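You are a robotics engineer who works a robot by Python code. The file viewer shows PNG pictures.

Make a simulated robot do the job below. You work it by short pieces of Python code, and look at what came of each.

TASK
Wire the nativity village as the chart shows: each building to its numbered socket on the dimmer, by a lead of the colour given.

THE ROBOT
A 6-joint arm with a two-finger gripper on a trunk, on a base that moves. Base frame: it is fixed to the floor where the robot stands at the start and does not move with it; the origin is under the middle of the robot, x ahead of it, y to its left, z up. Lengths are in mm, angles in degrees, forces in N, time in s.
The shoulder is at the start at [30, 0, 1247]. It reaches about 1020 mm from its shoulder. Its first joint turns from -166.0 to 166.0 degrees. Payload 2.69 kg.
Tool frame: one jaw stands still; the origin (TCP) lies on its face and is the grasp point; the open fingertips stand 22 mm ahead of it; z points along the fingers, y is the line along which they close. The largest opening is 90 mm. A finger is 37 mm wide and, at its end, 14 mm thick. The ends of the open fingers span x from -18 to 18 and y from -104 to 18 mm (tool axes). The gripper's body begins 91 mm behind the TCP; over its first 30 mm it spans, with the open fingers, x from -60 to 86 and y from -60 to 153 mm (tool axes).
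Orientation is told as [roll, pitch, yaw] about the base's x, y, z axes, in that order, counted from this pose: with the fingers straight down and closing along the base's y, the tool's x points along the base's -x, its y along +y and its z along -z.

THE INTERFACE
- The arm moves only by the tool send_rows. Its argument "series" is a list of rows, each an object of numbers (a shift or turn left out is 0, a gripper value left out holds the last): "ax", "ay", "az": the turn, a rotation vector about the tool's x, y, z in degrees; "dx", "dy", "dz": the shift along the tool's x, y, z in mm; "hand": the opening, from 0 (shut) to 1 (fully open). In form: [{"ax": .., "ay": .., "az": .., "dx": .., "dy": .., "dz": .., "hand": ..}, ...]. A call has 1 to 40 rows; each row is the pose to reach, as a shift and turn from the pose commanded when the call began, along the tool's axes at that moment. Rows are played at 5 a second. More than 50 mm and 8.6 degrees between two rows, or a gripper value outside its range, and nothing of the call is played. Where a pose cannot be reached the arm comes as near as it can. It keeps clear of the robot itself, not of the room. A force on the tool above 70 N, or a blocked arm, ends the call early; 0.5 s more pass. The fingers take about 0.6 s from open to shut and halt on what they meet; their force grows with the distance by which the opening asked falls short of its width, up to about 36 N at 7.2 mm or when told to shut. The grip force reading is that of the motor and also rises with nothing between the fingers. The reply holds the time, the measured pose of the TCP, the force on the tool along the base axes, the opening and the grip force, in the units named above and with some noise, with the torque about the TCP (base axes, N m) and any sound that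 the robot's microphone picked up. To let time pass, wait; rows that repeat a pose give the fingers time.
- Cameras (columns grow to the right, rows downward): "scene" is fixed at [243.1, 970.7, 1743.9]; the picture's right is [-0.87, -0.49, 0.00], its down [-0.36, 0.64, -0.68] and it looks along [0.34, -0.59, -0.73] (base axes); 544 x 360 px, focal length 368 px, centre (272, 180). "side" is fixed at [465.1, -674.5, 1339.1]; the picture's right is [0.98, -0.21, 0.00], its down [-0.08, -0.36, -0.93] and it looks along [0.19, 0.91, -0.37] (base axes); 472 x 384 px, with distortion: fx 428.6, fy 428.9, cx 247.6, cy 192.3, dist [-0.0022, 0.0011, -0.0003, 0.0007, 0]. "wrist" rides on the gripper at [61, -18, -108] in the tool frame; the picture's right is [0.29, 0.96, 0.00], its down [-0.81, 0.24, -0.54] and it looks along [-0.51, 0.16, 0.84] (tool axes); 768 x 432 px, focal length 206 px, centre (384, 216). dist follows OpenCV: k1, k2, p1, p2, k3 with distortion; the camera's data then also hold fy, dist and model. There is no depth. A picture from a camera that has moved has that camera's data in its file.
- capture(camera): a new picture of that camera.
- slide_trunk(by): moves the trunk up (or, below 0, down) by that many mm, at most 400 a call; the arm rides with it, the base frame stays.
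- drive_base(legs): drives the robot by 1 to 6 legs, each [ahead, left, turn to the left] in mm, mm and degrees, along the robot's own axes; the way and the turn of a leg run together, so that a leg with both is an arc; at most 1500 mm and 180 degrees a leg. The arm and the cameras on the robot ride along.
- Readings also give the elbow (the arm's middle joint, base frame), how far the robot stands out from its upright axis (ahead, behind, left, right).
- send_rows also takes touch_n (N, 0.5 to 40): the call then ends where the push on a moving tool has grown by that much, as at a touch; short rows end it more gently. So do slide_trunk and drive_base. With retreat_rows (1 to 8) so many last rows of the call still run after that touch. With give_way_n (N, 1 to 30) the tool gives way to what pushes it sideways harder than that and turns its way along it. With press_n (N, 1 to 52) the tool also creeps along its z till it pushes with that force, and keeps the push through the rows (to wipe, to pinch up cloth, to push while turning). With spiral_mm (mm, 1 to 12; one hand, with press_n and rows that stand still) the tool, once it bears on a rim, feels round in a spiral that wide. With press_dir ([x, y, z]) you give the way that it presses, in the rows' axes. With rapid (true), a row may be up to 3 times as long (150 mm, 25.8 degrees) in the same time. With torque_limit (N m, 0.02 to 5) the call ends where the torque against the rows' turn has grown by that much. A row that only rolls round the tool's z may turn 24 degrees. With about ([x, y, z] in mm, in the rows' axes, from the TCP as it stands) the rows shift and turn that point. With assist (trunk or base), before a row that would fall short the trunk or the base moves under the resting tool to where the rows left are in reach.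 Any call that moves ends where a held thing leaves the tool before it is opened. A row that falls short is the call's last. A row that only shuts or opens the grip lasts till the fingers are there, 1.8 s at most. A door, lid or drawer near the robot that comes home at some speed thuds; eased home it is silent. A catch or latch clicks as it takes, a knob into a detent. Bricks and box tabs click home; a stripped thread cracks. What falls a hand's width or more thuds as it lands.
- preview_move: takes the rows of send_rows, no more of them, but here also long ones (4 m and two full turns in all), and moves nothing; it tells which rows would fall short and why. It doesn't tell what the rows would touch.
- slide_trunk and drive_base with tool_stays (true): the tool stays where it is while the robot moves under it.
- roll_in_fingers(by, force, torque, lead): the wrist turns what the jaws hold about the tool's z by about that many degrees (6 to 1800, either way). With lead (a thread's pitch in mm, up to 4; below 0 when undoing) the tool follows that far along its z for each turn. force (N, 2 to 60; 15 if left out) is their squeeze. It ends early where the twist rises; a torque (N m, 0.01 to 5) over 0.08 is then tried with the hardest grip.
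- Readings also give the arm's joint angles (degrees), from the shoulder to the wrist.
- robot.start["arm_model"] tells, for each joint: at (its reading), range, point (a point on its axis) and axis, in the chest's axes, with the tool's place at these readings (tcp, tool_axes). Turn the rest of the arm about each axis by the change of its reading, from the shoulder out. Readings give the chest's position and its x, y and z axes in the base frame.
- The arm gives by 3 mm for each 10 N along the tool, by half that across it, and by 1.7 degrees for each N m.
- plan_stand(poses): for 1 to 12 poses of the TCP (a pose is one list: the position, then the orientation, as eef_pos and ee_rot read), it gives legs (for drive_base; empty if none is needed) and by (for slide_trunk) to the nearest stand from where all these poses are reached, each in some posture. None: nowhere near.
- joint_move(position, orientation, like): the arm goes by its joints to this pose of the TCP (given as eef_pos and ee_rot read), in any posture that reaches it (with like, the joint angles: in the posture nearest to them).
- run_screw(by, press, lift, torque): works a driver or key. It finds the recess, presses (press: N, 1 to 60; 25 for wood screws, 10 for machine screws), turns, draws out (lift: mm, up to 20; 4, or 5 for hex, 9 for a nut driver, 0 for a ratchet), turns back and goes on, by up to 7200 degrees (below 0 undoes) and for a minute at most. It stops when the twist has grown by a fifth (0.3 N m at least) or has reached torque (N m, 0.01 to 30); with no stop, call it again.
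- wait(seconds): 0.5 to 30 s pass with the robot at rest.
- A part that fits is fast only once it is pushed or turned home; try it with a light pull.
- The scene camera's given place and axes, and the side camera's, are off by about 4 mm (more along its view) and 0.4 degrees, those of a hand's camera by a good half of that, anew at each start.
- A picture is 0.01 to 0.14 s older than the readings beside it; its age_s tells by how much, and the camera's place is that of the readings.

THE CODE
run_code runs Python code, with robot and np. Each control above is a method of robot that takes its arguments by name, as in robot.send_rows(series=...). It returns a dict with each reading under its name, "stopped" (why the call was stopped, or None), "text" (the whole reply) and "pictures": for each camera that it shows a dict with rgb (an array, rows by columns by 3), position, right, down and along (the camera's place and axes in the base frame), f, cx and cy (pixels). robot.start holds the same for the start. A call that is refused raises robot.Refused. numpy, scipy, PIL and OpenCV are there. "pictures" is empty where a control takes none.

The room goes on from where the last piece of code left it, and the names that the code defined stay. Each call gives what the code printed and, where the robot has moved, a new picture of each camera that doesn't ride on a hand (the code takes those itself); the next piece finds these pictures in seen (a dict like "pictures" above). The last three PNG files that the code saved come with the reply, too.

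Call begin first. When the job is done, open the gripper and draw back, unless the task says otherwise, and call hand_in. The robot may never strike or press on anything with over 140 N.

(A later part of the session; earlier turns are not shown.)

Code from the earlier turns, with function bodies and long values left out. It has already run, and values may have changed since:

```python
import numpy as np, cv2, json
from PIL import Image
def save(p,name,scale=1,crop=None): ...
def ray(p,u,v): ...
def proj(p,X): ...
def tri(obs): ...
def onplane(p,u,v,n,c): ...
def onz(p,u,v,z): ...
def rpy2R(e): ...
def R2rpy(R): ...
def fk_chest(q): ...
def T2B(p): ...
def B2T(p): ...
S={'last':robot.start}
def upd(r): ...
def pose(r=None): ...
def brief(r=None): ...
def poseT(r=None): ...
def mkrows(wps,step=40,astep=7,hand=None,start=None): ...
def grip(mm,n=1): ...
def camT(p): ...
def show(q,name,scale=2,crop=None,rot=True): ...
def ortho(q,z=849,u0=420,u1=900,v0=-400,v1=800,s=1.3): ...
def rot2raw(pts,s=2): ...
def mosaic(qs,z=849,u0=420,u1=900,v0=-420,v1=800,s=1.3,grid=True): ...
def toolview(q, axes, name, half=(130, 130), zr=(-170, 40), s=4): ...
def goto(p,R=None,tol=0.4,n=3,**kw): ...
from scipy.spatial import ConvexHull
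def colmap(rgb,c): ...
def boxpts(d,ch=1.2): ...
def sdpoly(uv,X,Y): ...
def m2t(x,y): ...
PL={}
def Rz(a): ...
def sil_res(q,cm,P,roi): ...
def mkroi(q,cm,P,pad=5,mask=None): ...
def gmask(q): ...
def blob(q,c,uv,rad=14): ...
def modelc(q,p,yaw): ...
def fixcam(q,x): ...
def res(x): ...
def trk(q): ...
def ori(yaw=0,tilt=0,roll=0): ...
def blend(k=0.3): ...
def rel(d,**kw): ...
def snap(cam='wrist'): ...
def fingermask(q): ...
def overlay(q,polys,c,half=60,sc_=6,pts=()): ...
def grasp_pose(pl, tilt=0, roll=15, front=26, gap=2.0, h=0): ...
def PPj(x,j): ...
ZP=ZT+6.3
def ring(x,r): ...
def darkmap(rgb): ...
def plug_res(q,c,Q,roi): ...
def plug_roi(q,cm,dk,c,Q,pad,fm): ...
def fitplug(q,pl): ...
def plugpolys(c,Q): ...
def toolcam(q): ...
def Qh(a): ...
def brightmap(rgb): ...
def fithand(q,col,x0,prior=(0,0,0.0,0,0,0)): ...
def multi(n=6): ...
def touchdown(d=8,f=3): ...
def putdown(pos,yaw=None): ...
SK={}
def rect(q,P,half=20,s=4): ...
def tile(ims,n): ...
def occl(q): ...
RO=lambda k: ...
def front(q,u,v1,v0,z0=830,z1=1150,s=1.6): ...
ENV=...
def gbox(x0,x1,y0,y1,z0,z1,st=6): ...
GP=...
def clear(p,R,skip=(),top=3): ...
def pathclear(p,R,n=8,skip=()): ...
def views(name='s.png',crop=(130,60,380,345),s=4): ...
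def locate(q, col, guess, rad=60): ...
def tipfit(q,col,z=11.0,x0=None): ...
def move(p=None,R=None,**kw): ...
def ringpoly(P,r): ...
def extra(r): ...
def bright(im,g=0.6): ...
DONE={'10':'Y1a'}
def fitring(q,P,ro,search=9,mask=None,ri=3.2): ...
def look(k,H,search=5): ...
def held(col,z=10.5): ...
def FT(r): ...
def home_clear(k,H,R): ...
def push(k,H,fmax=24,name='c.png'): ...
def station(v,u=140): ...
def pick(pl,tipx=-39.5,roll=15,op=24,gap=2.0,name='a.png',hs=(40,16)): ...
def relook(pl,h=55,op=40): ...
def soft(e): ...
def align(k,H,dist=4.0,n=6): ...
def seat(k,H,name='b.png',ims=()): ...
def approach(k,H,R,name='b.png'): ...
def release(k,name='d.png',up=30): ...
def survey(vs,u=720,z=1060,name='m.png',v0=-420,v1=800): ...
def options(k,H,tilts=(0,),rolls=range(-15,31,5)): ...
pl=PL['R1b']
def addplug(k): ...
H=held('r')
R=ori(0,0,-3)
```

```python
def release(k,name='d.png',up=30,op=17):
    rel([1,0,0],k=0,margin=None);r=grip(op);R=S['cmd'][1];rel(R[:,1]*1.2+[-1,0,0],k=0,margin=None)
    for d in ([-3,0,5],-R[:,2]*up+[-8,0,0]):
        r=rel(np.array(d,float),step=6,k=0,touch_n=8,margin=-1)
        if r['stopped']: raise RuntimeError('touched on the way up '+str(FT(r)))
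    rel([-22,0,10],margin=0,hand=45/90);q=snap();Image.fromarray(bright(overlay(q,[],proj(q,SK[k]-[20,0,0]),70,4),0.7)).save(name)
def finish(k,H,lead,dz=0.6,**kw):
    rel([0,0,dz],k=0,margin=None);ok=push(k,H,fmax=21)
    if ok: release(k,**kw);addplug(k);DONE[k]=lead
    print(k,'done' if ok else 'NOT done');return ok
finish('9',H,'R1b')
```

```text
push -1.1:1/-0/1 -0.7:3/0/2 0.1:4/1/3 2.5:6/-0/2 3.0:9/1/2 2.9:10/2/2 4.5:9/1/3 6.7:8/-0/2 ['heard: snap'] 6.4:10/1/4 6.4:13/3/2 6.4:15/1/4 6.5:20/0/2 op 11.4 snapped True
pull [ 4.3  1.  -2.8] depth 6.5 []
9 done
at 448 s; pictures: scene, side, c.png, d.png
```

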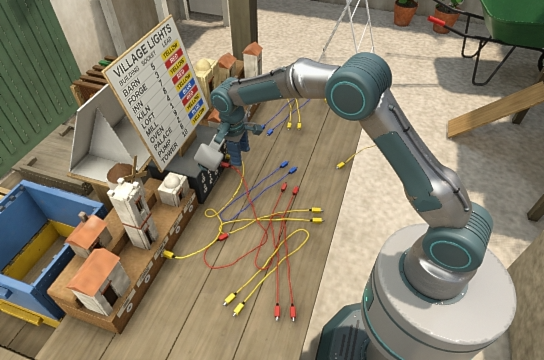

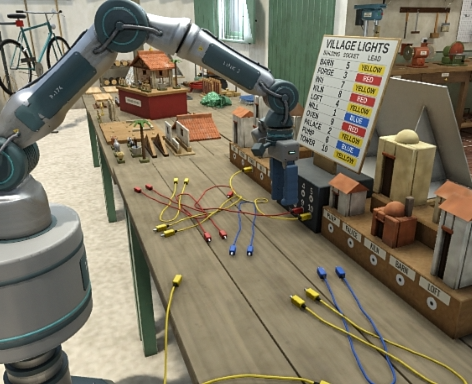

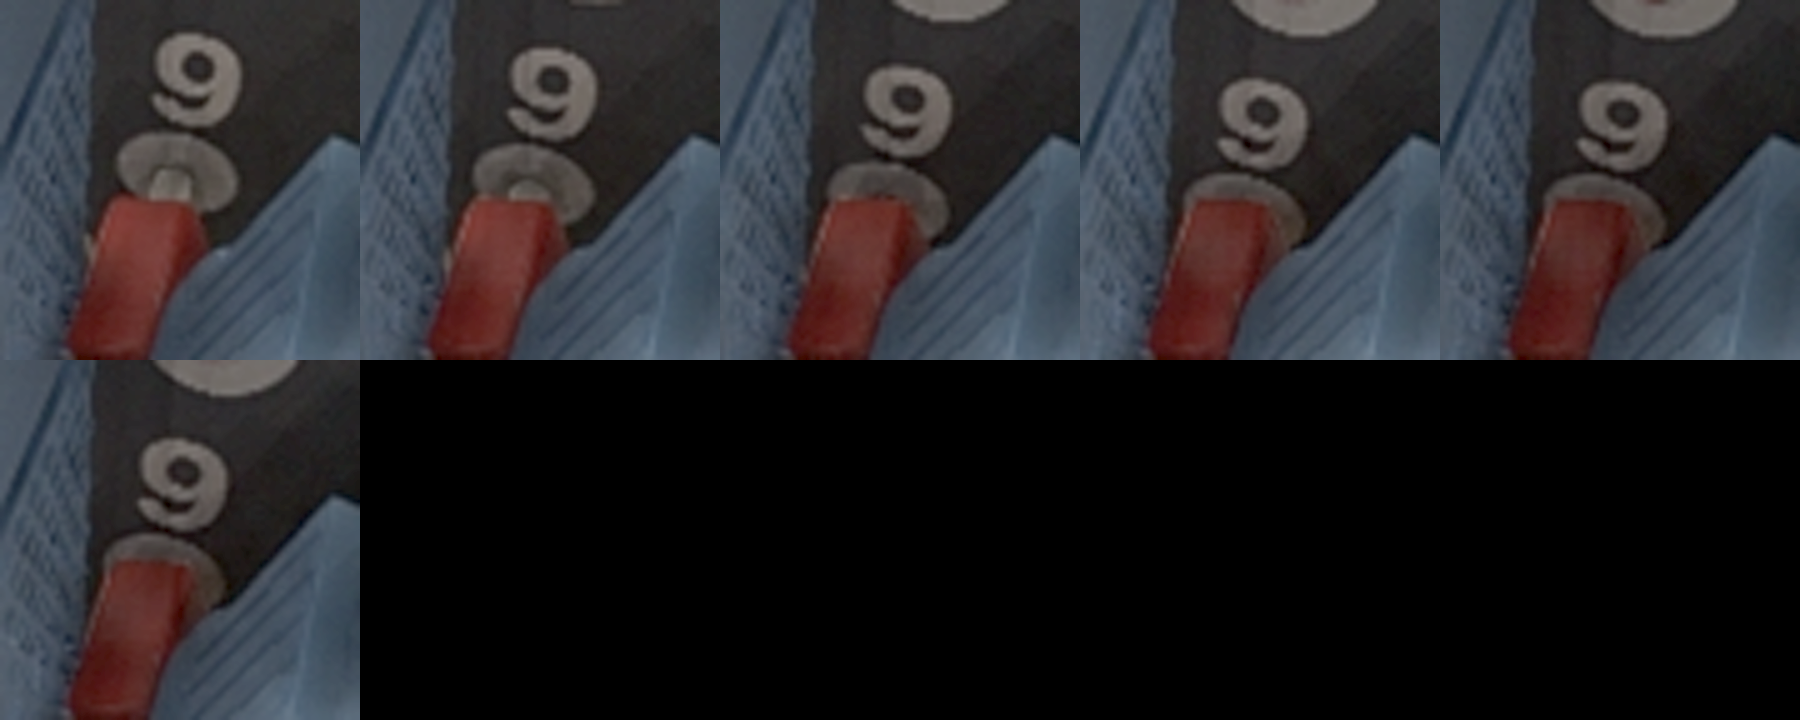

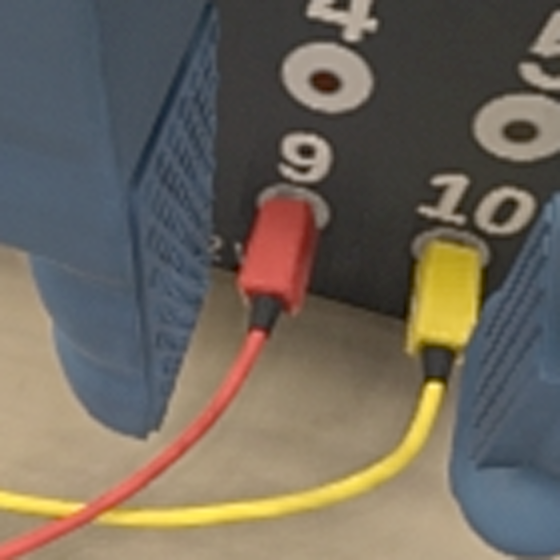

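```python
def planview(q,c,half=90,s=4,z=846,polys=()):
    U,V=np.meshgrid(np.arange(c[0]+half,c[0]-half,-1/s),np.arange(c[1]+half,c[1]-half,-1/s),indexing='ij')
    uv=proj(q,np.stack([U,V,np.full_like(U,z)],-1)).astype(np.float32)
    im=cv2.remap(q['rgb'],uv[...,0]-0.5,uv[...,1]-0.5,cv2.INTER_CUBIC)
    for P in polys:
        xy=np.c_[(c[1]+half-P[:,1])*s,(c[0]+half-P[:,0])*s];cv2.polylines(im,[np.round(xy[ConvexHull(xy).vertices]).astype(np.int32)],True,(0,255,0),1)
    return im
def footprint(pl,op=24):
    p,R=grasp_pose(pl,0,15,28.5)
    return [gbox(-18,18,0,17,10,20)@R.T+p,gbox(-23,23,-op-19,-op,3,8)@R.T+p]
def inspect(pl,guess=None,rad=60,name='a.png'):
    g=pl['p'] if guess is None else np.array(guess,float)
    move([min(g[0]+75,790),g[1]+15,975],ori(0,0,0),hand=0);q=snap();l=locate(q,pl['c'],g,rad);print('seen',[(f[0],round(f[1]),round(f[2],2)) for f in l])
    if l: pl['p'],pl['yaw']=l[0][:2];print('clear',clear(*grasp_pose(pl,0,15,28.5),top=2))
    Image.fromarray(planview(q,pl['p'],110,3.5,polys=footprint(pl) if l else ())).save(name);return q
pl=PL['R1a'];rel([-10,0,40]);q=inspect(pl)
```

```text
seen [(array([745.3, 382.8, 848.6]), -127, np.float64(0.15))]
clear [(24.7, 'big', 'OVEN'), (28.4, 'big', 'dimmer')]
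at 452 s; pictures: scene, side, a.png
```

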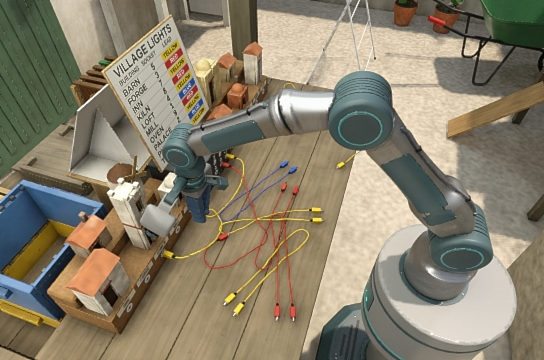

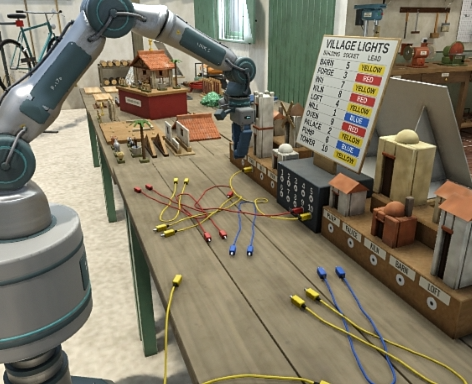

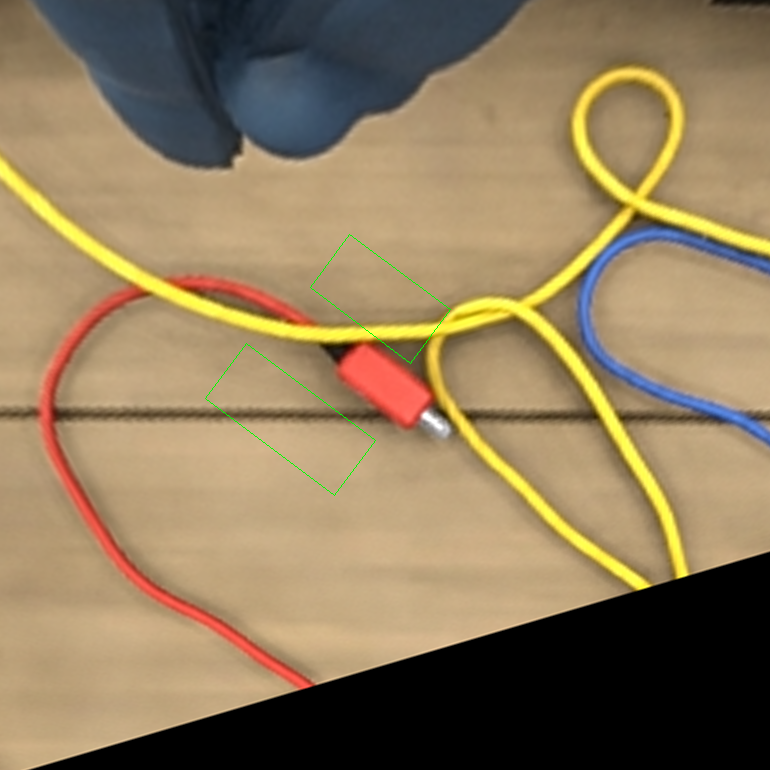

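```python
def drag(pl,delta,yaw=None,f=4,off=9):
    yaw=pl['yaw']+90 if yaw is None else yaw
    yaw=(yaw+90)%180-90;R=ori(yaw,0,0);sgn=R[:,1]@Rz(pl['yaw'])[:,0]
    t=pl['p']-R[:,1]*5+Rz(pl['yaw'])[:,0]*(off-5)
    move([t[0],t[1],905],R,hand=8/90);move([t[0],t[1],882],k=0.5);r=move([t[0],t[1],868],step=1,touch_n=3);print('touch z',poseT()[0][2])
    assert r['stopped'] and 871<poseT()[0][2]<879
    rows=mkrows([(S['cmd'][0]+[delta[0],delta[1],0],R)],step=3,start=S['cmd'])
    r=upd(robot.send_rows(series=rows,press_n=f));S['cmd']=poseT();brief()
    rel([0,0,30],step=15,k=0);pl['p']=pl['p']+[delta[0],delta[1],0]
drag(pl,[-50,12]);q=inspect(pl)
```

```text
Traceback (most recent call last):
  File "code54", line 11, in <module>
    drag(pl,[-50,12]);q=inspect(pl)
    ~~~~^^^^^^^^^^^^^
  File "code54", line 6, in drag
    move([t[0],t[1],905],R,hand=8/90);move([t[0],t[1],882],k=0.5);r=move([t[0],t[1],868],step=1,touch_n=3);print('touch z',poseT()[0][2])
    ~~~~^^^^^^^^^^^^^^^^^^^^^^^^^^^^^
  File "code33", line 5, in move
    r=_mv(p,R,**kw)
  File "code29", line 11, in move
    if c[0]<margin: raise RuntimeError('clearance %s at %s'%(c,p))
                    ^^^^^^^^^^^^^^^^^^^^^^^^^^^^^^^^^^^^^^^^^^^^^^
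RuntimeError: clearance (0.0, 'big', 'TOWER') at [739.9 375.6 905. ]
at 452 s; pictures: none, as the robot has not moved
```

```python
def go(p,R=None,**kw):
    p=np.array(p,float);R=S['cmd'][1] if R is None else R
    if pathclear(p,R)[0]<12:
        c=S['cmd'][0]
        if c[0]>690: move([690,c[1],c[2]],**kw)
        move([min(p[0],690),p[1],p[2]],R,**kw)
    return move(p,R,**kw)
def drag(pl,delta,yaw=None,f=4,off=9):
    yaw=pl['yaw']+90 if yaw is None else yaw
    yaw=(yaw+90)%180-90;R=ori(yaw,0,0)
    t=pl['p']-R[:,1]*5+Rz(pl['yaw'])[:,0]*(off-5)
    go([t[0],t[1],905],R,hand=8/90);move([t[0],t[1],882],k=0.5);r=move([t[0],t[1],868],step=1,touch_n=3);print('touch z',poseT()[0][2])
    assert r['stopped'] and 871<poseT()[0][2]<879
    rows=mkrows([(S['cmd'][0]+[delta[0],delta[1],0],R)],step=3,start=S['cmd'])
    r=upd(robot.send_rows(series=rows,press_n=f));S['cmd']=poseT();brief()
    rel([0,0,30],step=15,k=0);pl['p']=pl['p']+[delta[0],delta[1],0]
def inspect(pl,guess=None,rad=60,name='a.png'):
    g=pl['p'] if guess is None else np.array(guess,float)
    go([min(g[0]+60,780),g[1]+15,985],ori(0,0,0),hand=0);q=snap();l=locate(q,pl['c'],g,rad);print('seen',[(f[0],round(f[1]),round(f[2],2)) for f in l])
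    if l: pl['p'],pl['yaw']=l[0][:2];print('clear',clear(*grasp_pose(pl,0,15,28.5),top=2))
    Image.fromarray(planview(q,pl['p'],110,3.5,polys=footprint(pl) if l else ())).save(name);return q
drag(pl,[-50,12]);q=inspect(pl)
```

```text
touch z 875.6
t 462.5 T [690.  386.2 875.5] rpyT [ -0.   -0.1 -37. ] F [ 1.6 -0.7  3. ] open 8.2 0.0 q [ -6.4  31.1   0.  108.5  -0.1  40.2  43.5] stop None
seen [(array([708.2, 389.6, 848.6]), -133, np.float64(0.13))]
clear [(51.7, 'big', 'dimmer'), (69.8, 'big', 'OVEN')]
at 465 s; pictures: scene, side, a.png
```

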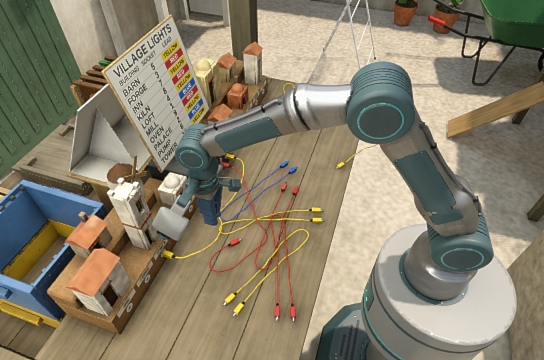

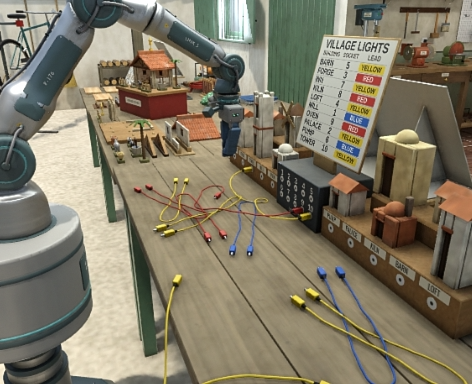

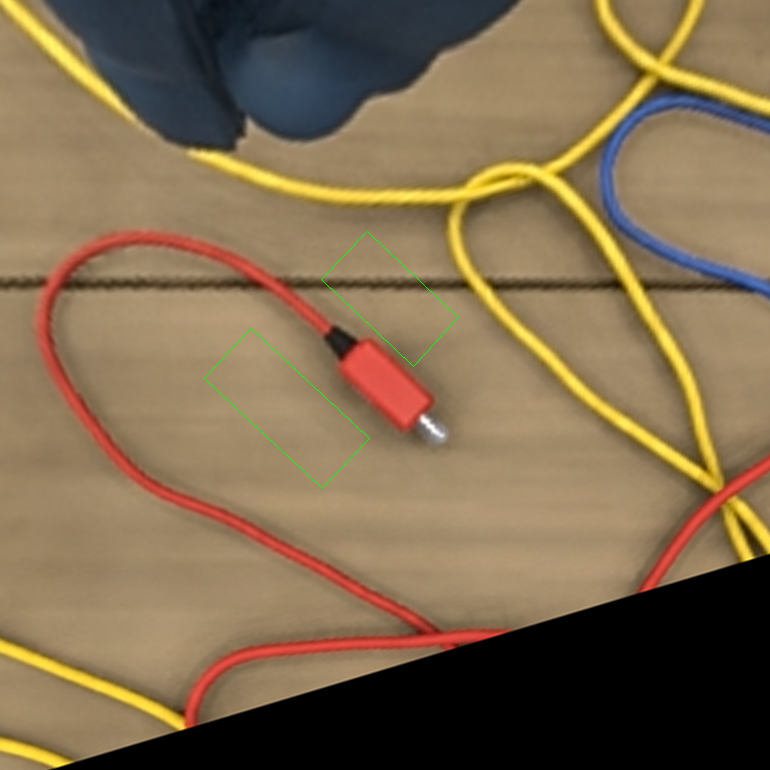

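```python
go([690,400,950],ori(-133,0,15));pick(pl,-40.5);H=held('r');options('OVEN',H,(3,),(14,16,18,20,22))
rel([0,0,22],step=12);move([700,380,900],ori(-60,0,15),astep=6);move([750,350,895],ori(0,3,17),step=20,astep=6)
H=held('r');d=approach('OVEN',H,ori(0,3,17))
```

```text
fit [709.3 390.7 848.6] -133.9 0.153 d [1.1 1.1 0. ]
fit [710.4 391.3 848.6] -134.9 0.189 d [1.1 0.6 0. ]
z 864.8 861.2 trim -2.2 opening 11.5 11.5 35.9
in hand [-16.2  -7.   10.5   0.9  -0.6 -13.3] 0.168 tip [-39.2  -6.6  10.3] opening 11.5
OVEN tilt 3 14:4 block/OVEN | 16:4 block/OVEN | 18:4 block/OVEN | 20:4 block/OVEN | 22:2 block/dimmer
in hand [-16.9  -6.8  10.5   0.2   1.  -14.1] 0.149 tip [-39.9  -6.8  10.9] opening 11.5
clear at home [(-1.3, 'motor', 'dimmer'), (4.0, 'block', 'OVEN')]
ring (array([869.3, 339.7, 876.3]), np.float64(0.9606726801230401), np.float64(0.962839248434238)) d [12.9 -0.3 -1.4]
 align [ 3.7 -2.3  0.2] 0.93
 align [ 4.8  0.9 -1.1] 0.93
 align [4.9 1.  0.2] 0.93
 align [5.  1.1 0.2] 0.91
 align [ 4.8 -0.1  0.3] 0.93
touch True d [2.5 0.1 1.2] 0.91 F [-0.6 -0.9  0. ] op 11.5
at 497 s; pictures: scene, side, a.png, b.png
```

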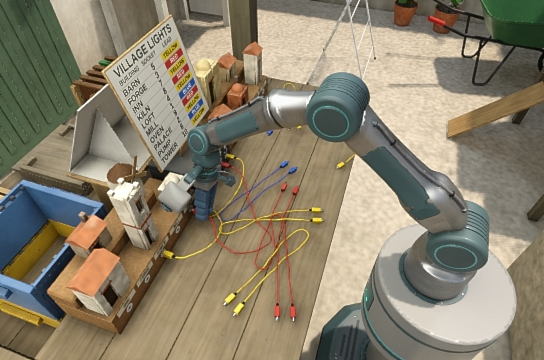

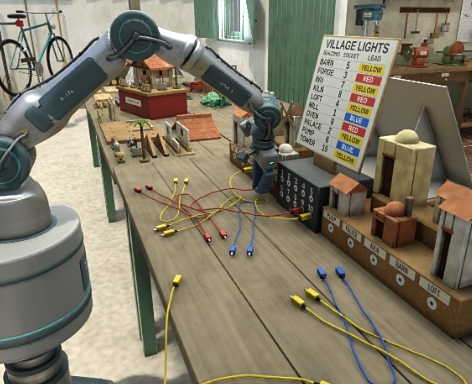

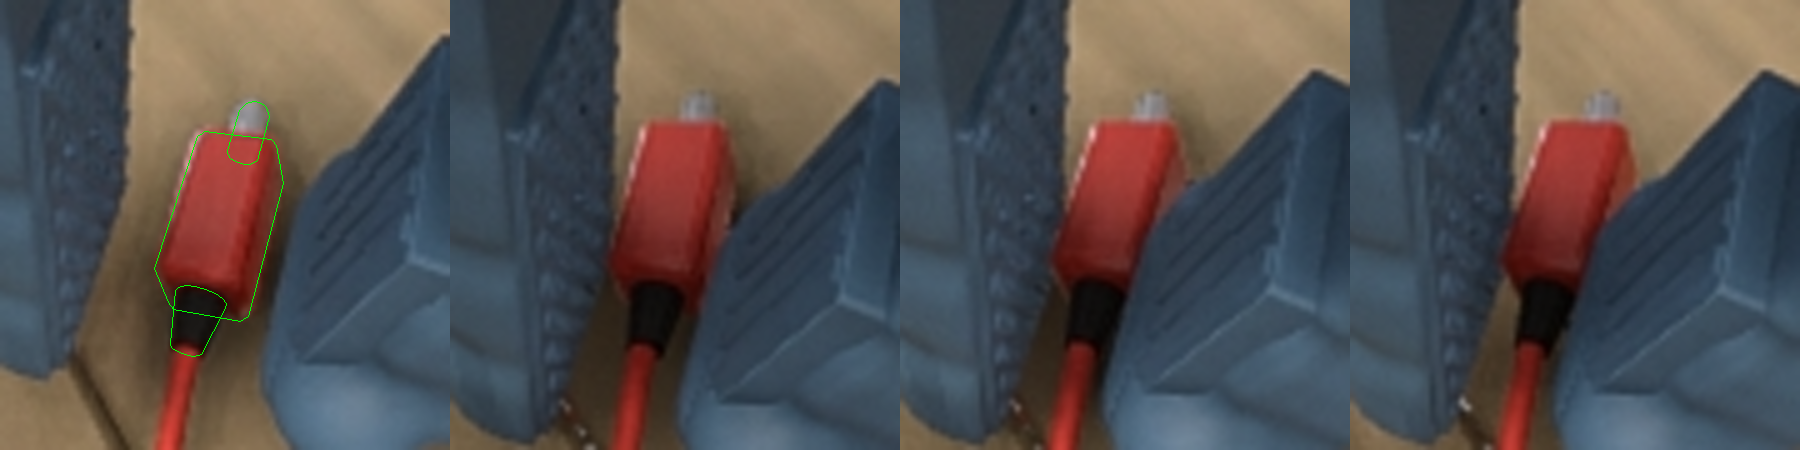

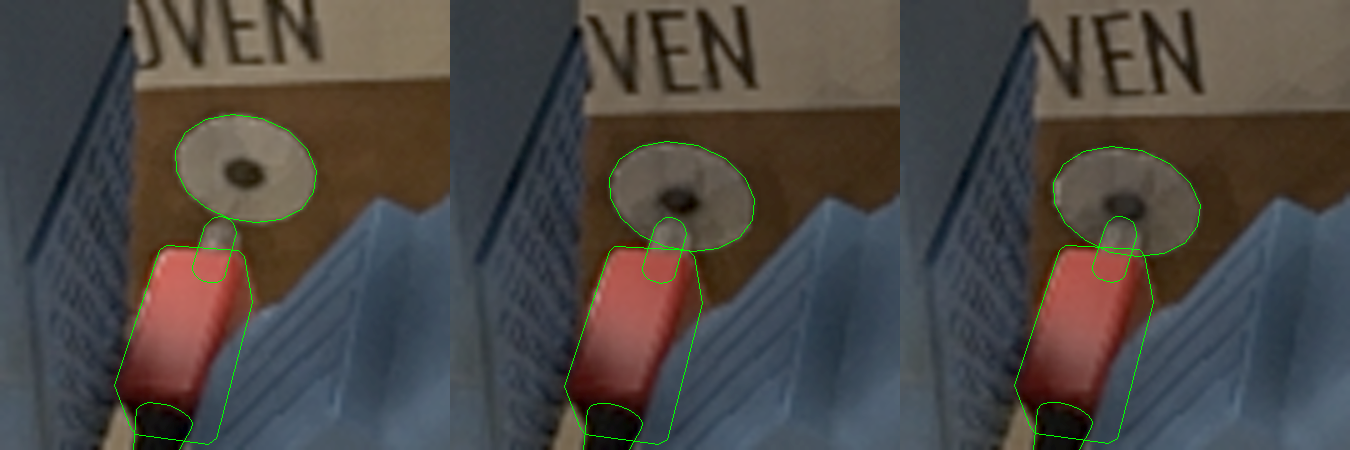

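```python
for k in SK: SK[k]+=[-1.2,0,1.2]
def seat(k,H,name='b.png',ims=()):
    ims=list(ims);H['dz']=0
    for j in range(3):
        d,im=align(k,H);ims.append(im)
        r=rel([d[0]+2.5,0,0],step=1,touch_n=3.5,k=0,margin=0);d,im,f,q=look(k,H,4);ims.append(im)
        eq=d[2]+1.25*d[0]
        print('touch',r['stopped'] is not None,'d',d,'eq',round(eq,1),f and round(f[1],2),'F',FT(r),'op',r['opening'])
        if d[0]<-2 or (abs(d[1])<1.3 and -1.6<eq<2.0): H['dz']=float(np.clip(eq*0.5,-0.4,0.8)) if d[0]>-2 else 0;break
        SK[k][0]-=0.7*d[0];SK[k][2]+=0.9*d[0]
        rel([-2.5,0,0],k=0,margin=0)
    else: H['dz']=None
    Image.fromarray(tile(ims,min(4,len(ims)))).save(name);return d
def finish(k,H,lead,**kw):
    if H['dz'] is None: print('not seated');return False
    rel([0,0,H['dz']],k=0,margin=None);ok=push(k,H,fmax=21)
    if ok: release(k,**kw);addplug(k);DONE[k]=lead
    print(k,'done' if ok else 'NOT done');return ok
rel([-8,0,0],k=0,margin=0);R=ori(0,4,14.5);print(clear(SK['OVEN']+[8.5,0,0]-R@H['tip'],R,top=5))
move(SK['OVEN']+[-6,0,0]-R@H['tip'],R,k=0);d=seat('OVEN',H)
```

```text
[(1.2, 'motor', 'dimmer'), (5.2, 'mov', 'dimmer'), (6.1, 'big', 'TOWER'), (6.4, 'block', 'OVEN'), (9.4, 'mov', 'platL')]
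 align [ 5.3 -1.1 -0.1] 0.93
 align [ 5.6 -0.5 -0.3] 0.92
touch True d [ 0.3 -0.3 -0.1] eq 0.2 0.87 F [-1.8  2.4  1.9] op 11.5
at 501 s; pictures: scene, side, b.png
```

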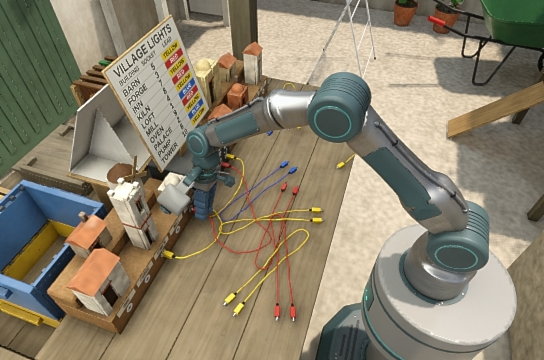

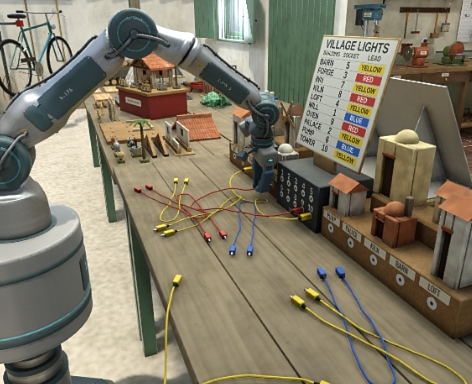

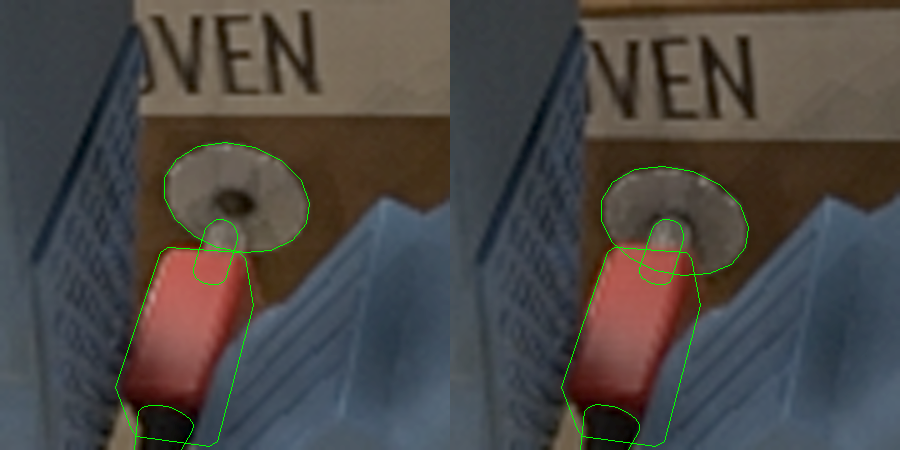

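```python
if finish('OVEN',H,'R1a'):
    move([740,350,1000],ori(0,0,0));qs=survey([540,380,220,60],u=700,v0=-50,v1=750)
```

```text
push -0.1:2/1/2 0.0:4/1/2 1.0:5/1/2 2.8:8/1/2 2.8:10/1/3 3.4:14/0/3 5.1:11/0/4 5.5:11/1/4 ['heard: snap'] 7.2:14/2/2 7.2:16/1/3 7.4:19/-1/2 op 11.5 snapped True
pull [ 4.7 -0.2 -2. ] depth 7.4 []
OVEN done
at 522 s; pictures: scene, side, c.png, d.png, m.png
```

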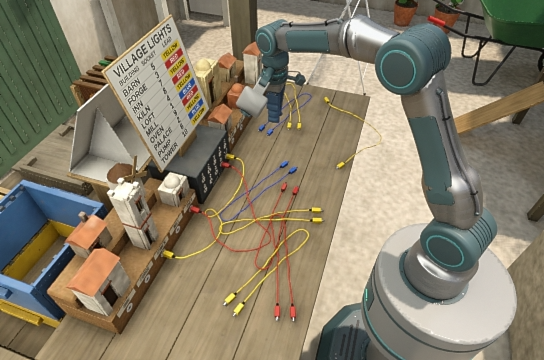

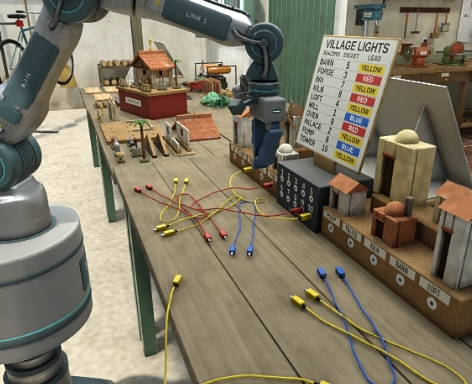

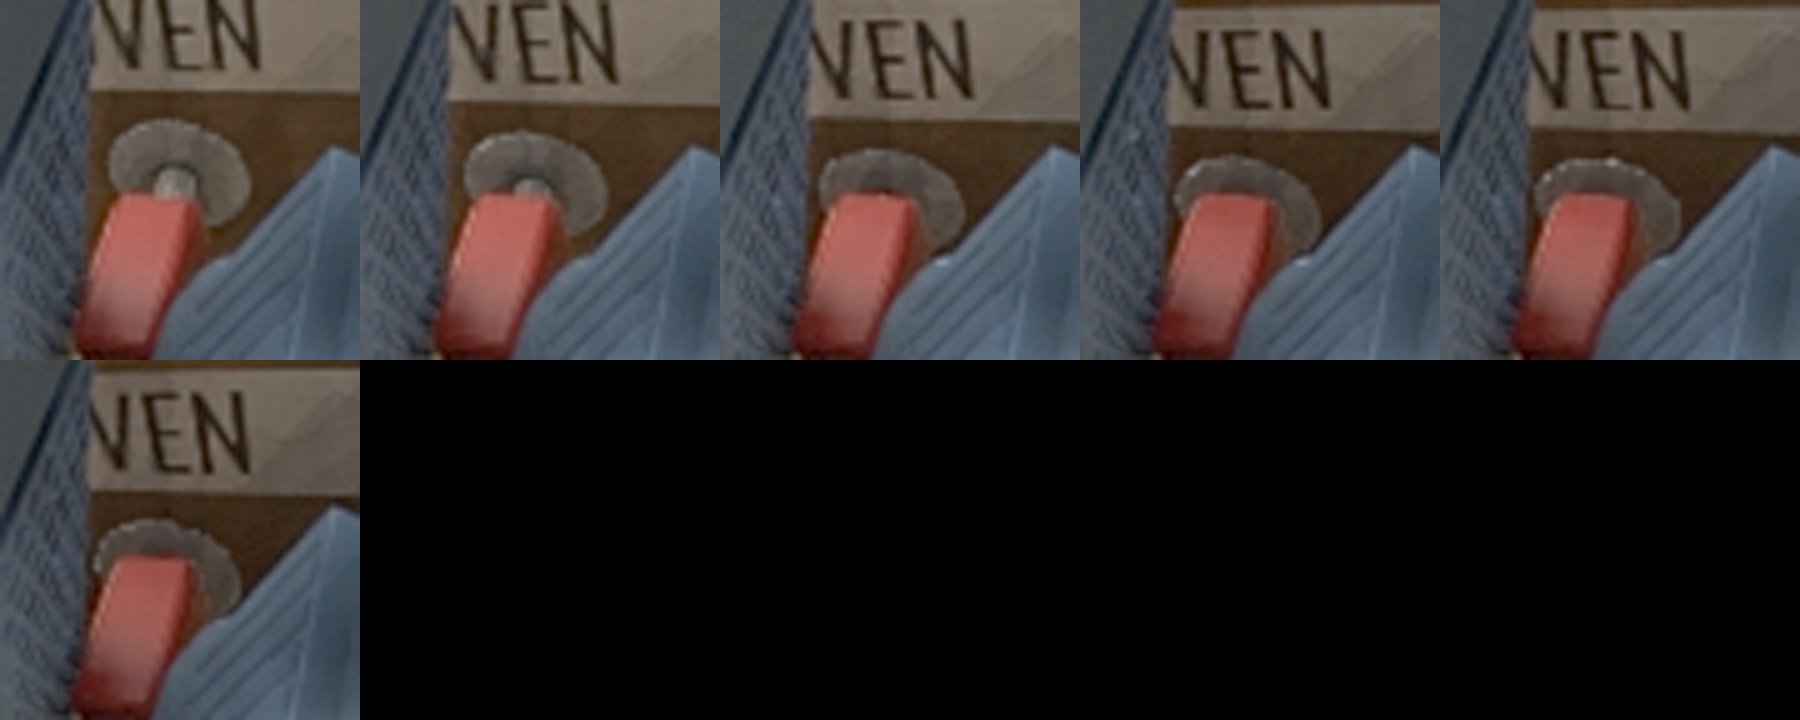

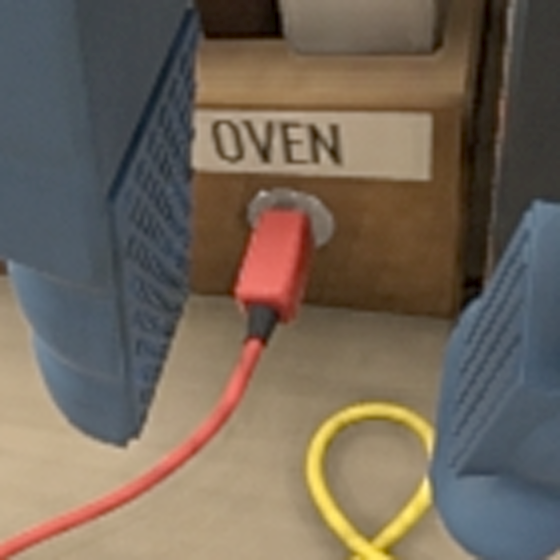

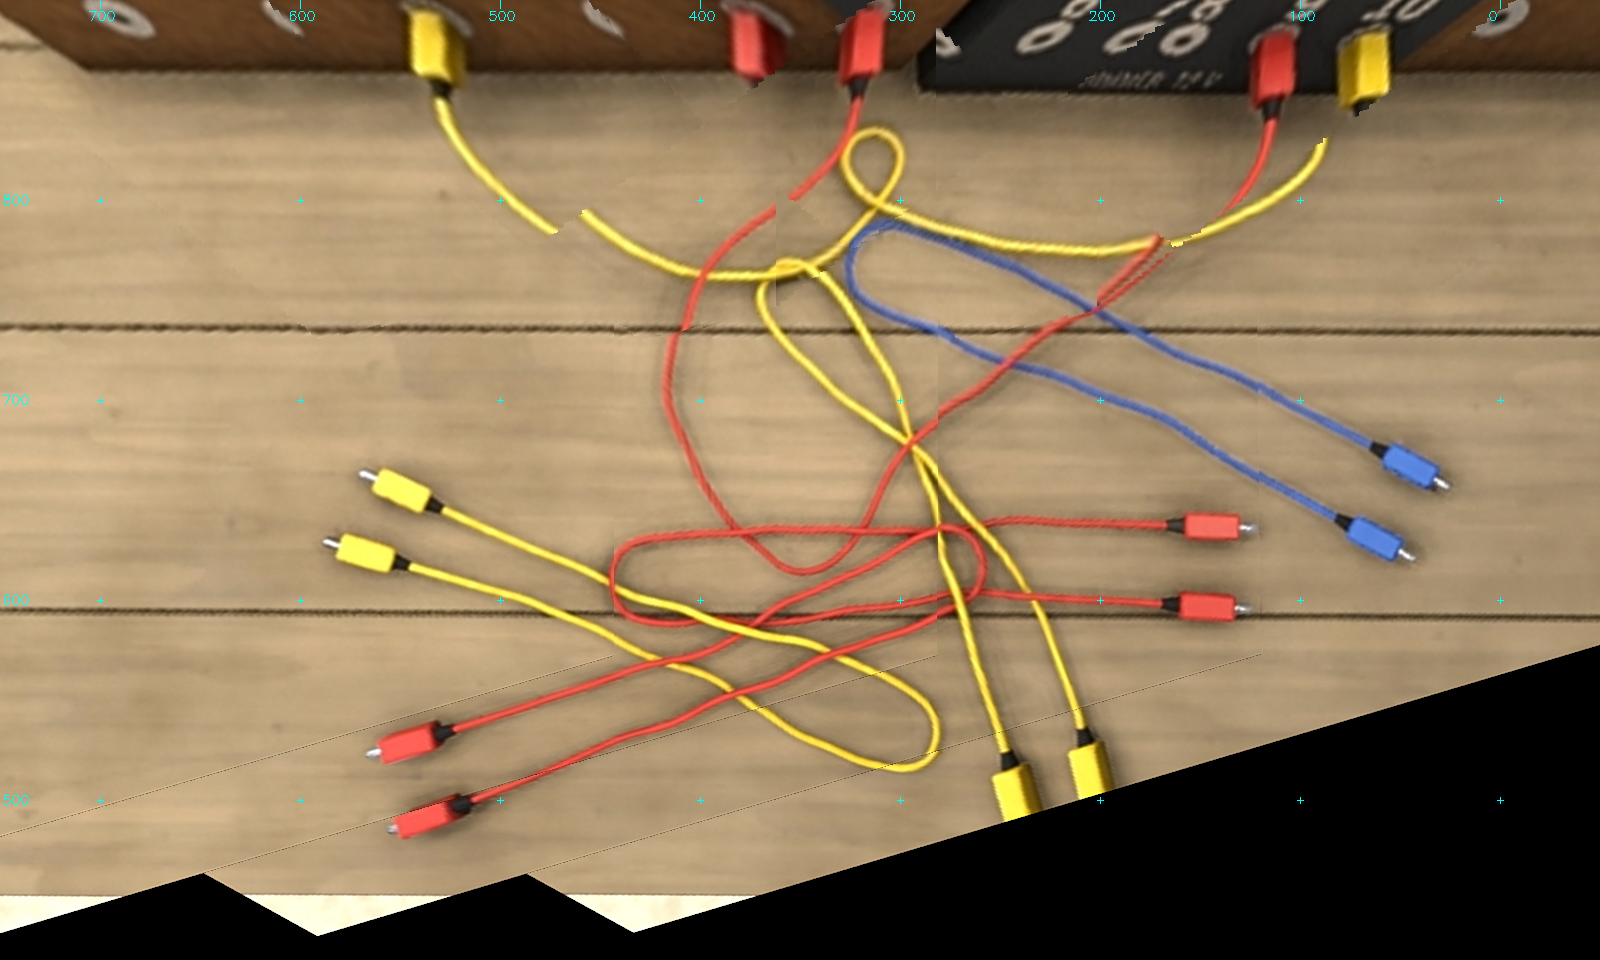

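```python
move([680,250,1060]);station(20)
qs=survey([200,40,-120,-280],u=720,v0=-480,v1=320)
q=qs[1]
for k in('6','8','PUMP','PALACE','KILN'): print(k,SK[k],[ (lambda f: f and (f[0]-SK[k],round(f[1],2)))(fitring(q,SK[k],RO(k),8)) for q in qs[:3]])
```

```text
base [141.4  13.9   0. ] 11.4 None
t 526.1 T [ 675.   -60.1 1057.3] rpyT [-0.2 -0.2  0.4] F [-0.4 -0.3  0.3] open 0.1 27.7 q [ 8.6 16.6  0.  99.2  0.  63.8 -8.9] stop None
6 [856.5 259.3 878.7] [None, (array([ 0. ,  1.7, -4.5]), np.float64(0.92)), (array([ 0. , -1.7,  0.1]), np.float64(0.85))]
8 [856.5 179.3 878.7] [None, None, (array([ 0. , -0.7,  0. ]), np.float64(0.89))]
PUMP [867.1  18.3 878.2] [(array([ 0. , -1.7, -2. ]), np.float64(0.94)), None, None]
PALACE [867.1 -61.7 878.2] [(array([ 0. , -2.8, -2.3]), np.float64(0.94)), None, None]
KILN [ 867.1 -141.7  878.2] [(array([ 0. , -4.4, -2.5]), np.float64(0.93)), (array([ 0. , -1.4, -3.9]), np.float64(0.94)), None]
at 533 s; pictures: scene, side, m.png
```

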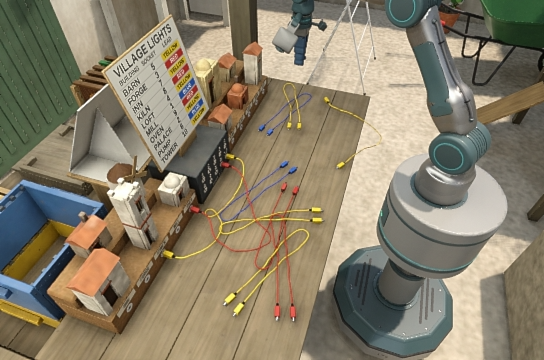

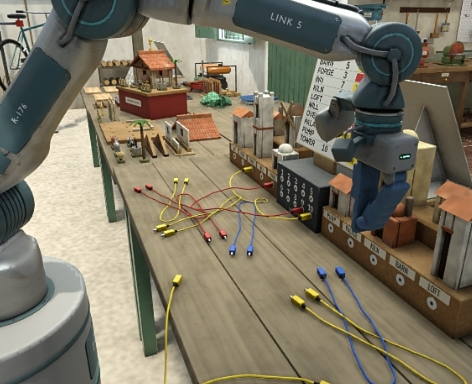

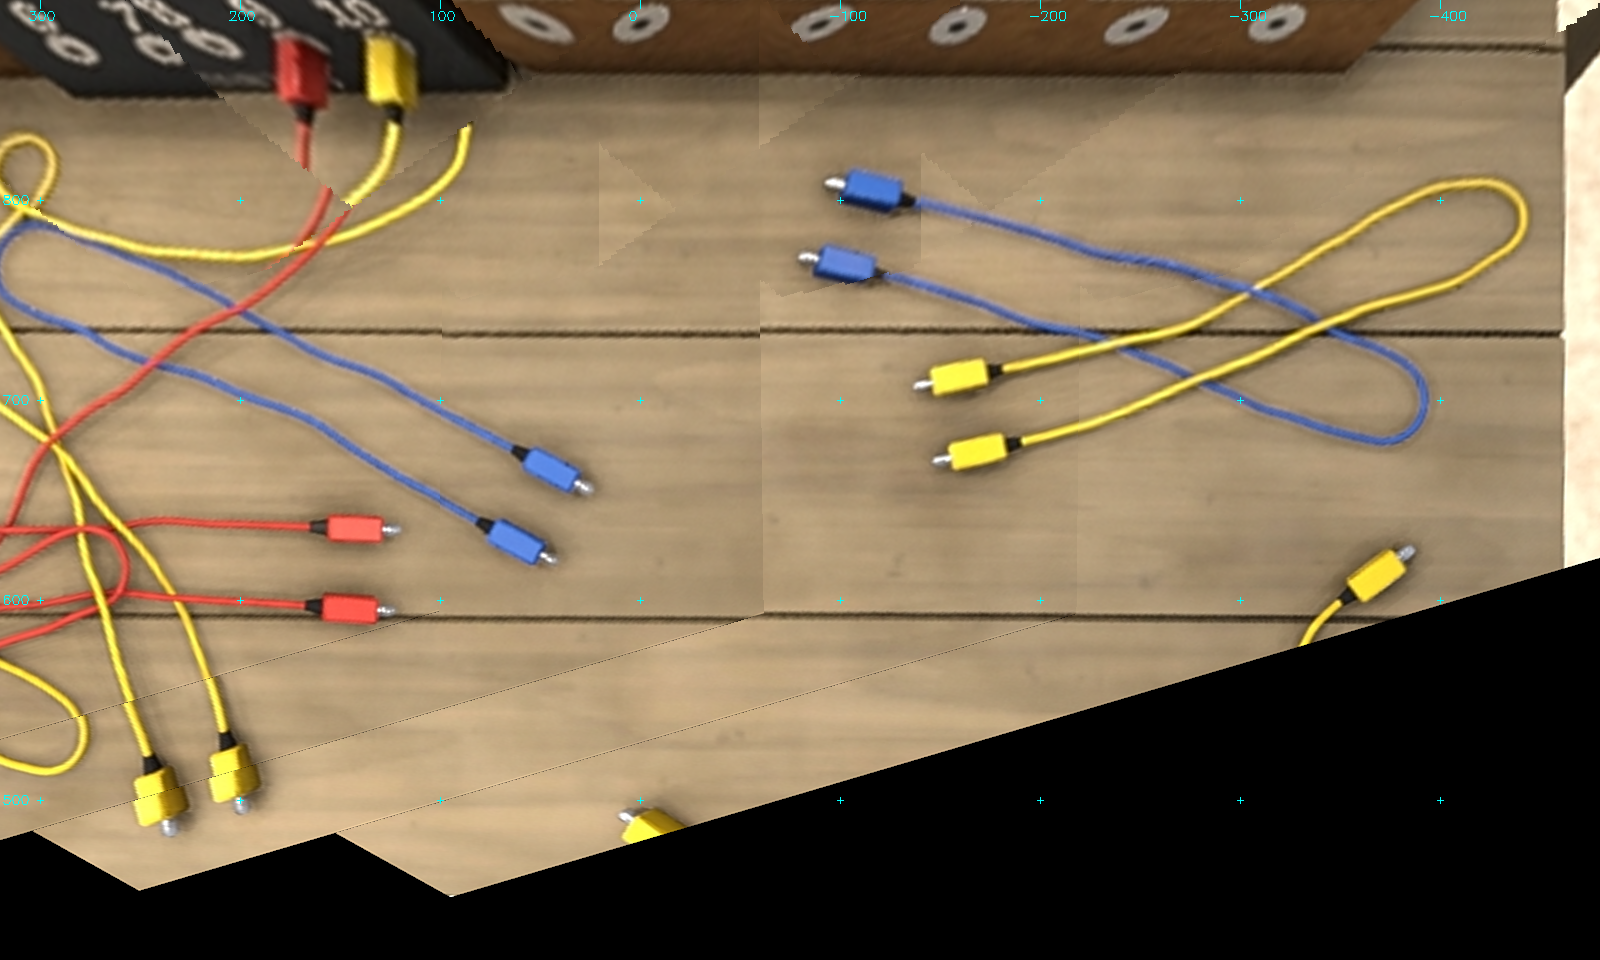

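```python
pl=PL['B2a'];go([740,-100,985],ori(0,0,0));q=inspect(pl,[805,-116],20,'b.png')
drag(pl,[-38,75]);q=inspect(pl,None,30)
```

```text
seen []
Traceback (most recent call last):
  File "code60", line 3, in <module>
    drag(pl,[-38,75]);q=inspect(pl,None,30)
    ~~~~^^^^^^^^^^^^^
  File "code55", line 13, in drag
    go([t[0],t[1],905],R,hand=8/90);move([t[0],t[1],882],k=0.5);r=move([t[0],t[1],868],step=1,touch_n=3);print('touch z',poseT()[0][2])
                                    ~~~~^^^^^^^^^^^^^^^^^^^^^^^
  File "code33", line 5, in move
    r=_mv(p,R,**kw)
  File "code29", line 11, in move
    if c[0]<margin: raise RuntimeError('clearance %s at %s'%(c,p))
                    ^^^^^^^^^^^^^^^^^^^^^^^^^^^^^^^^^^^^^^^^^^^^^^
RuntimeError: clearance (1.4, 'big', 'PUMPr') at [ 805.2 -116.2  882. ]
at 536 s; pictures: scene, side, b.png
```

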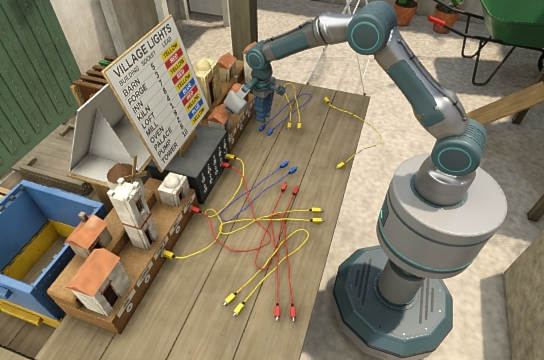

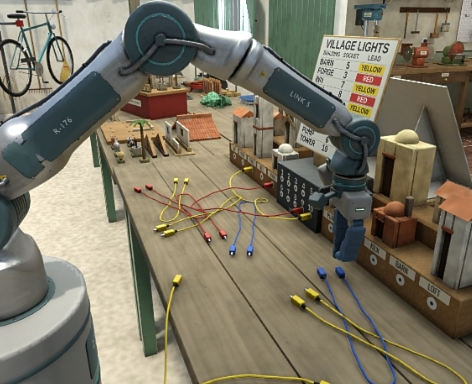

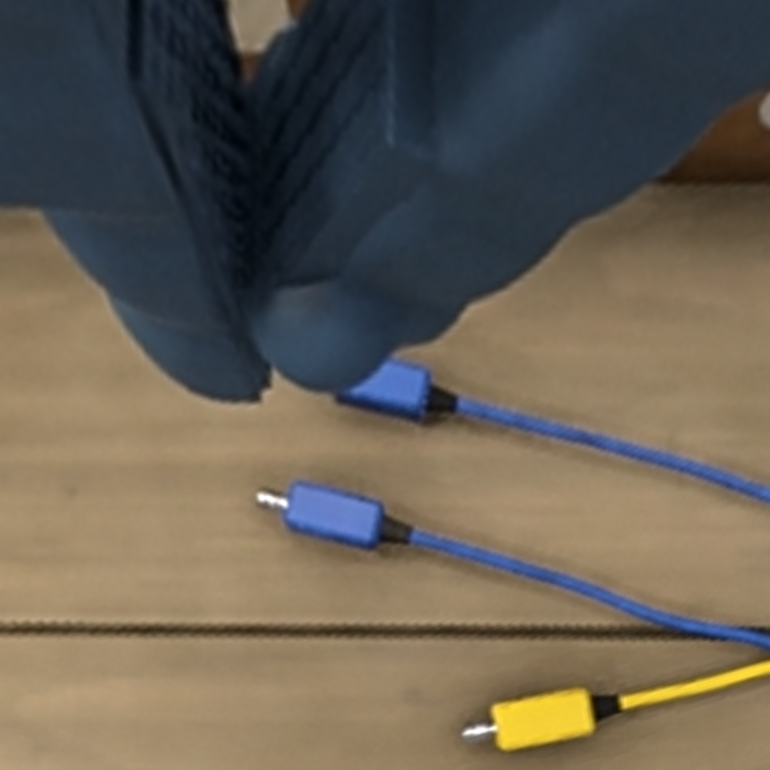

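```python
def inspect(pl,guess=None,rad=60,name='a.png'):
    g=pl['p'] if guess is None else np.array(guess,float)
    if g[0]>735: go([min(g[0]+10,790),g[1]+45,965],ori(0,0,0),hand=1)
    else: go([g[0]+60,g[1]+15,985],ori(0,0,0),hand=0.6)
    q=snap();l=locate(q,pl['c'],g,rad);print('seen',[(f[0],round(f[1]),round(f[2],2)) for f in l])
    if l: pl['p'],pl['yaw']=l[0][:2];print('clear',clear(*grasp_pose(pl,0,15,28.5),top=2))
    Image.fromarray(planview(q,pl['p'],110,3.5,polys=footprint(pl) if l else ())).save(name)
    assert l,'plug not seen'
    return q
move([770,-110,930],ori(0,0,0));q=inspect(pl,[805,-116],20,'b.png')
drag(pl,[-38,75],yaw=8);q=inspect(pl,None,30)
```

```text
seen [(array([ 805.5, -114.1,  848.6]), 75, np.float64(0.15))]
clear [(-8.8, 'mov', 'platR'), (-8.2, 'motor', 'KILN')]
touch z 874.7
t 548.9 T [768.7 -41.7 875.5] rpyT [-0.3 -0.2  8.1] F [ 0.4 -1.7  4.4] open 9.3 0.1 q [  5.3  40.    0.   91.3  -0.4  48.2 -13.1] stop None
seen [(array([770.3, -54. , 848.6]), 82, np.float64(0.15))]
clear [(21.6, 'mov', 'platR'), (29.0, 'motor', 'platR')]
at 551 s; pictures: scene, side, b.png, a.png
```

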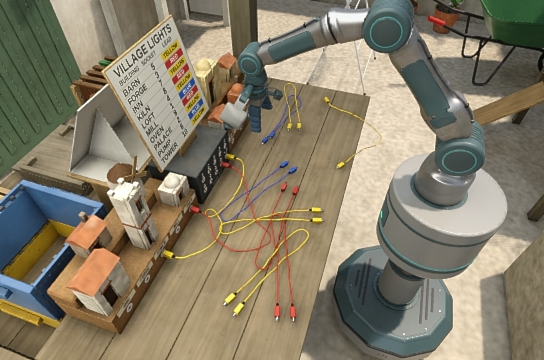

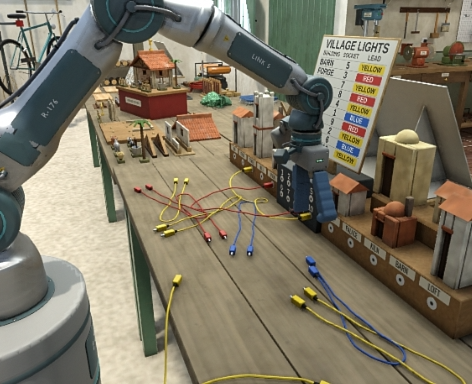

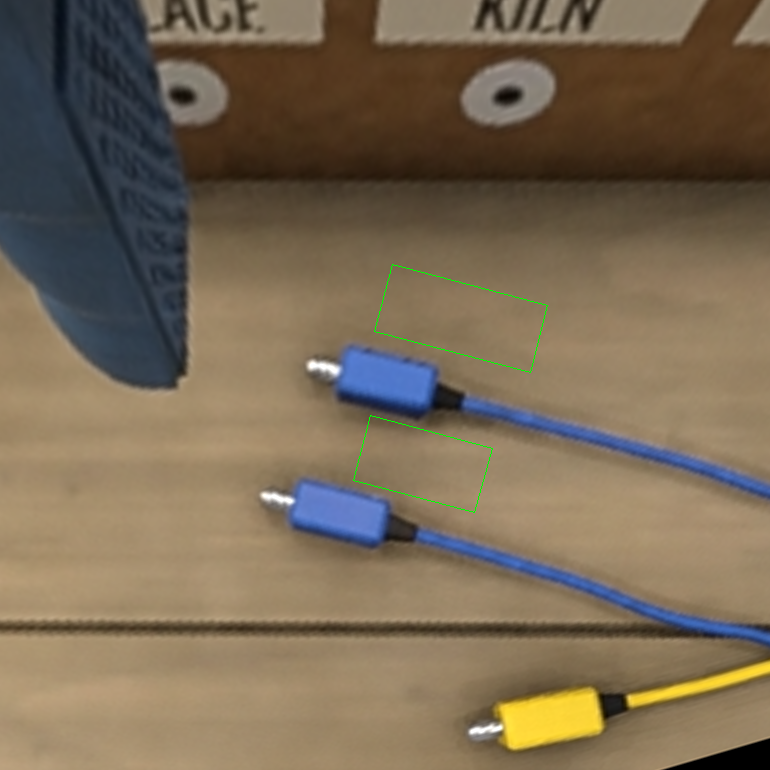

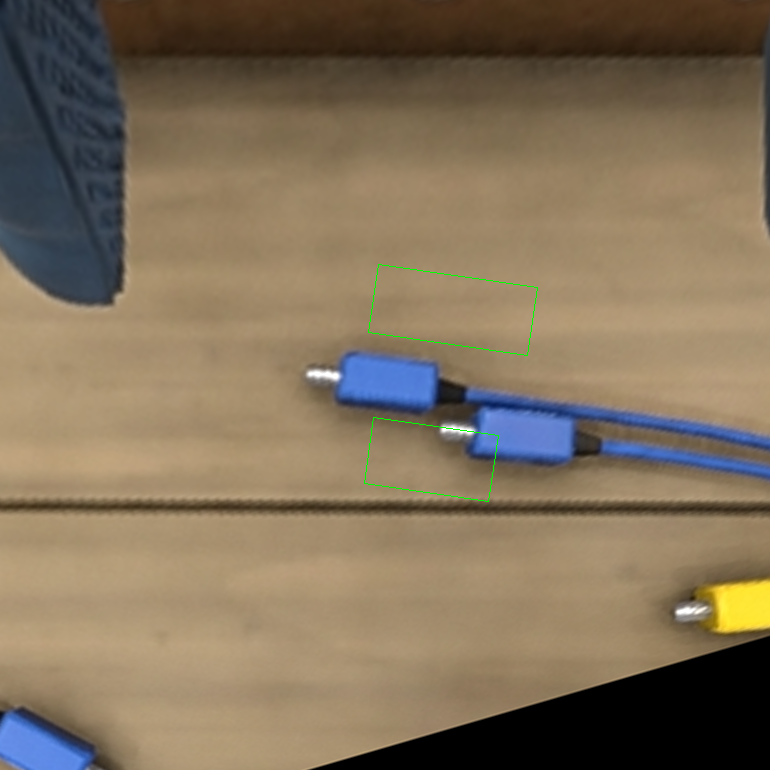

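```python
drag(pl,[0,55],yaw=0);q=inspect(pl,None,30)
```

```text
touch z 875.2
t 558.9 T [770.5   0.3 876.5] rpyT [-0.4 -0.2 -0.2] F [ 0.2 -2.2  4.5] open 8.7 0.0 q [ 1.3 40.   0.  91.3 -0.6 48.3 -0.8] stop None
seen [(array([770.1, -12.9, 848.6]), 88, np.float64(0.14))]
clear [(21.3, 'mov', 'platR'), (23.5, 'motor', 'PUMP')]
at 562 s; pictures: scene, side, a.png
```

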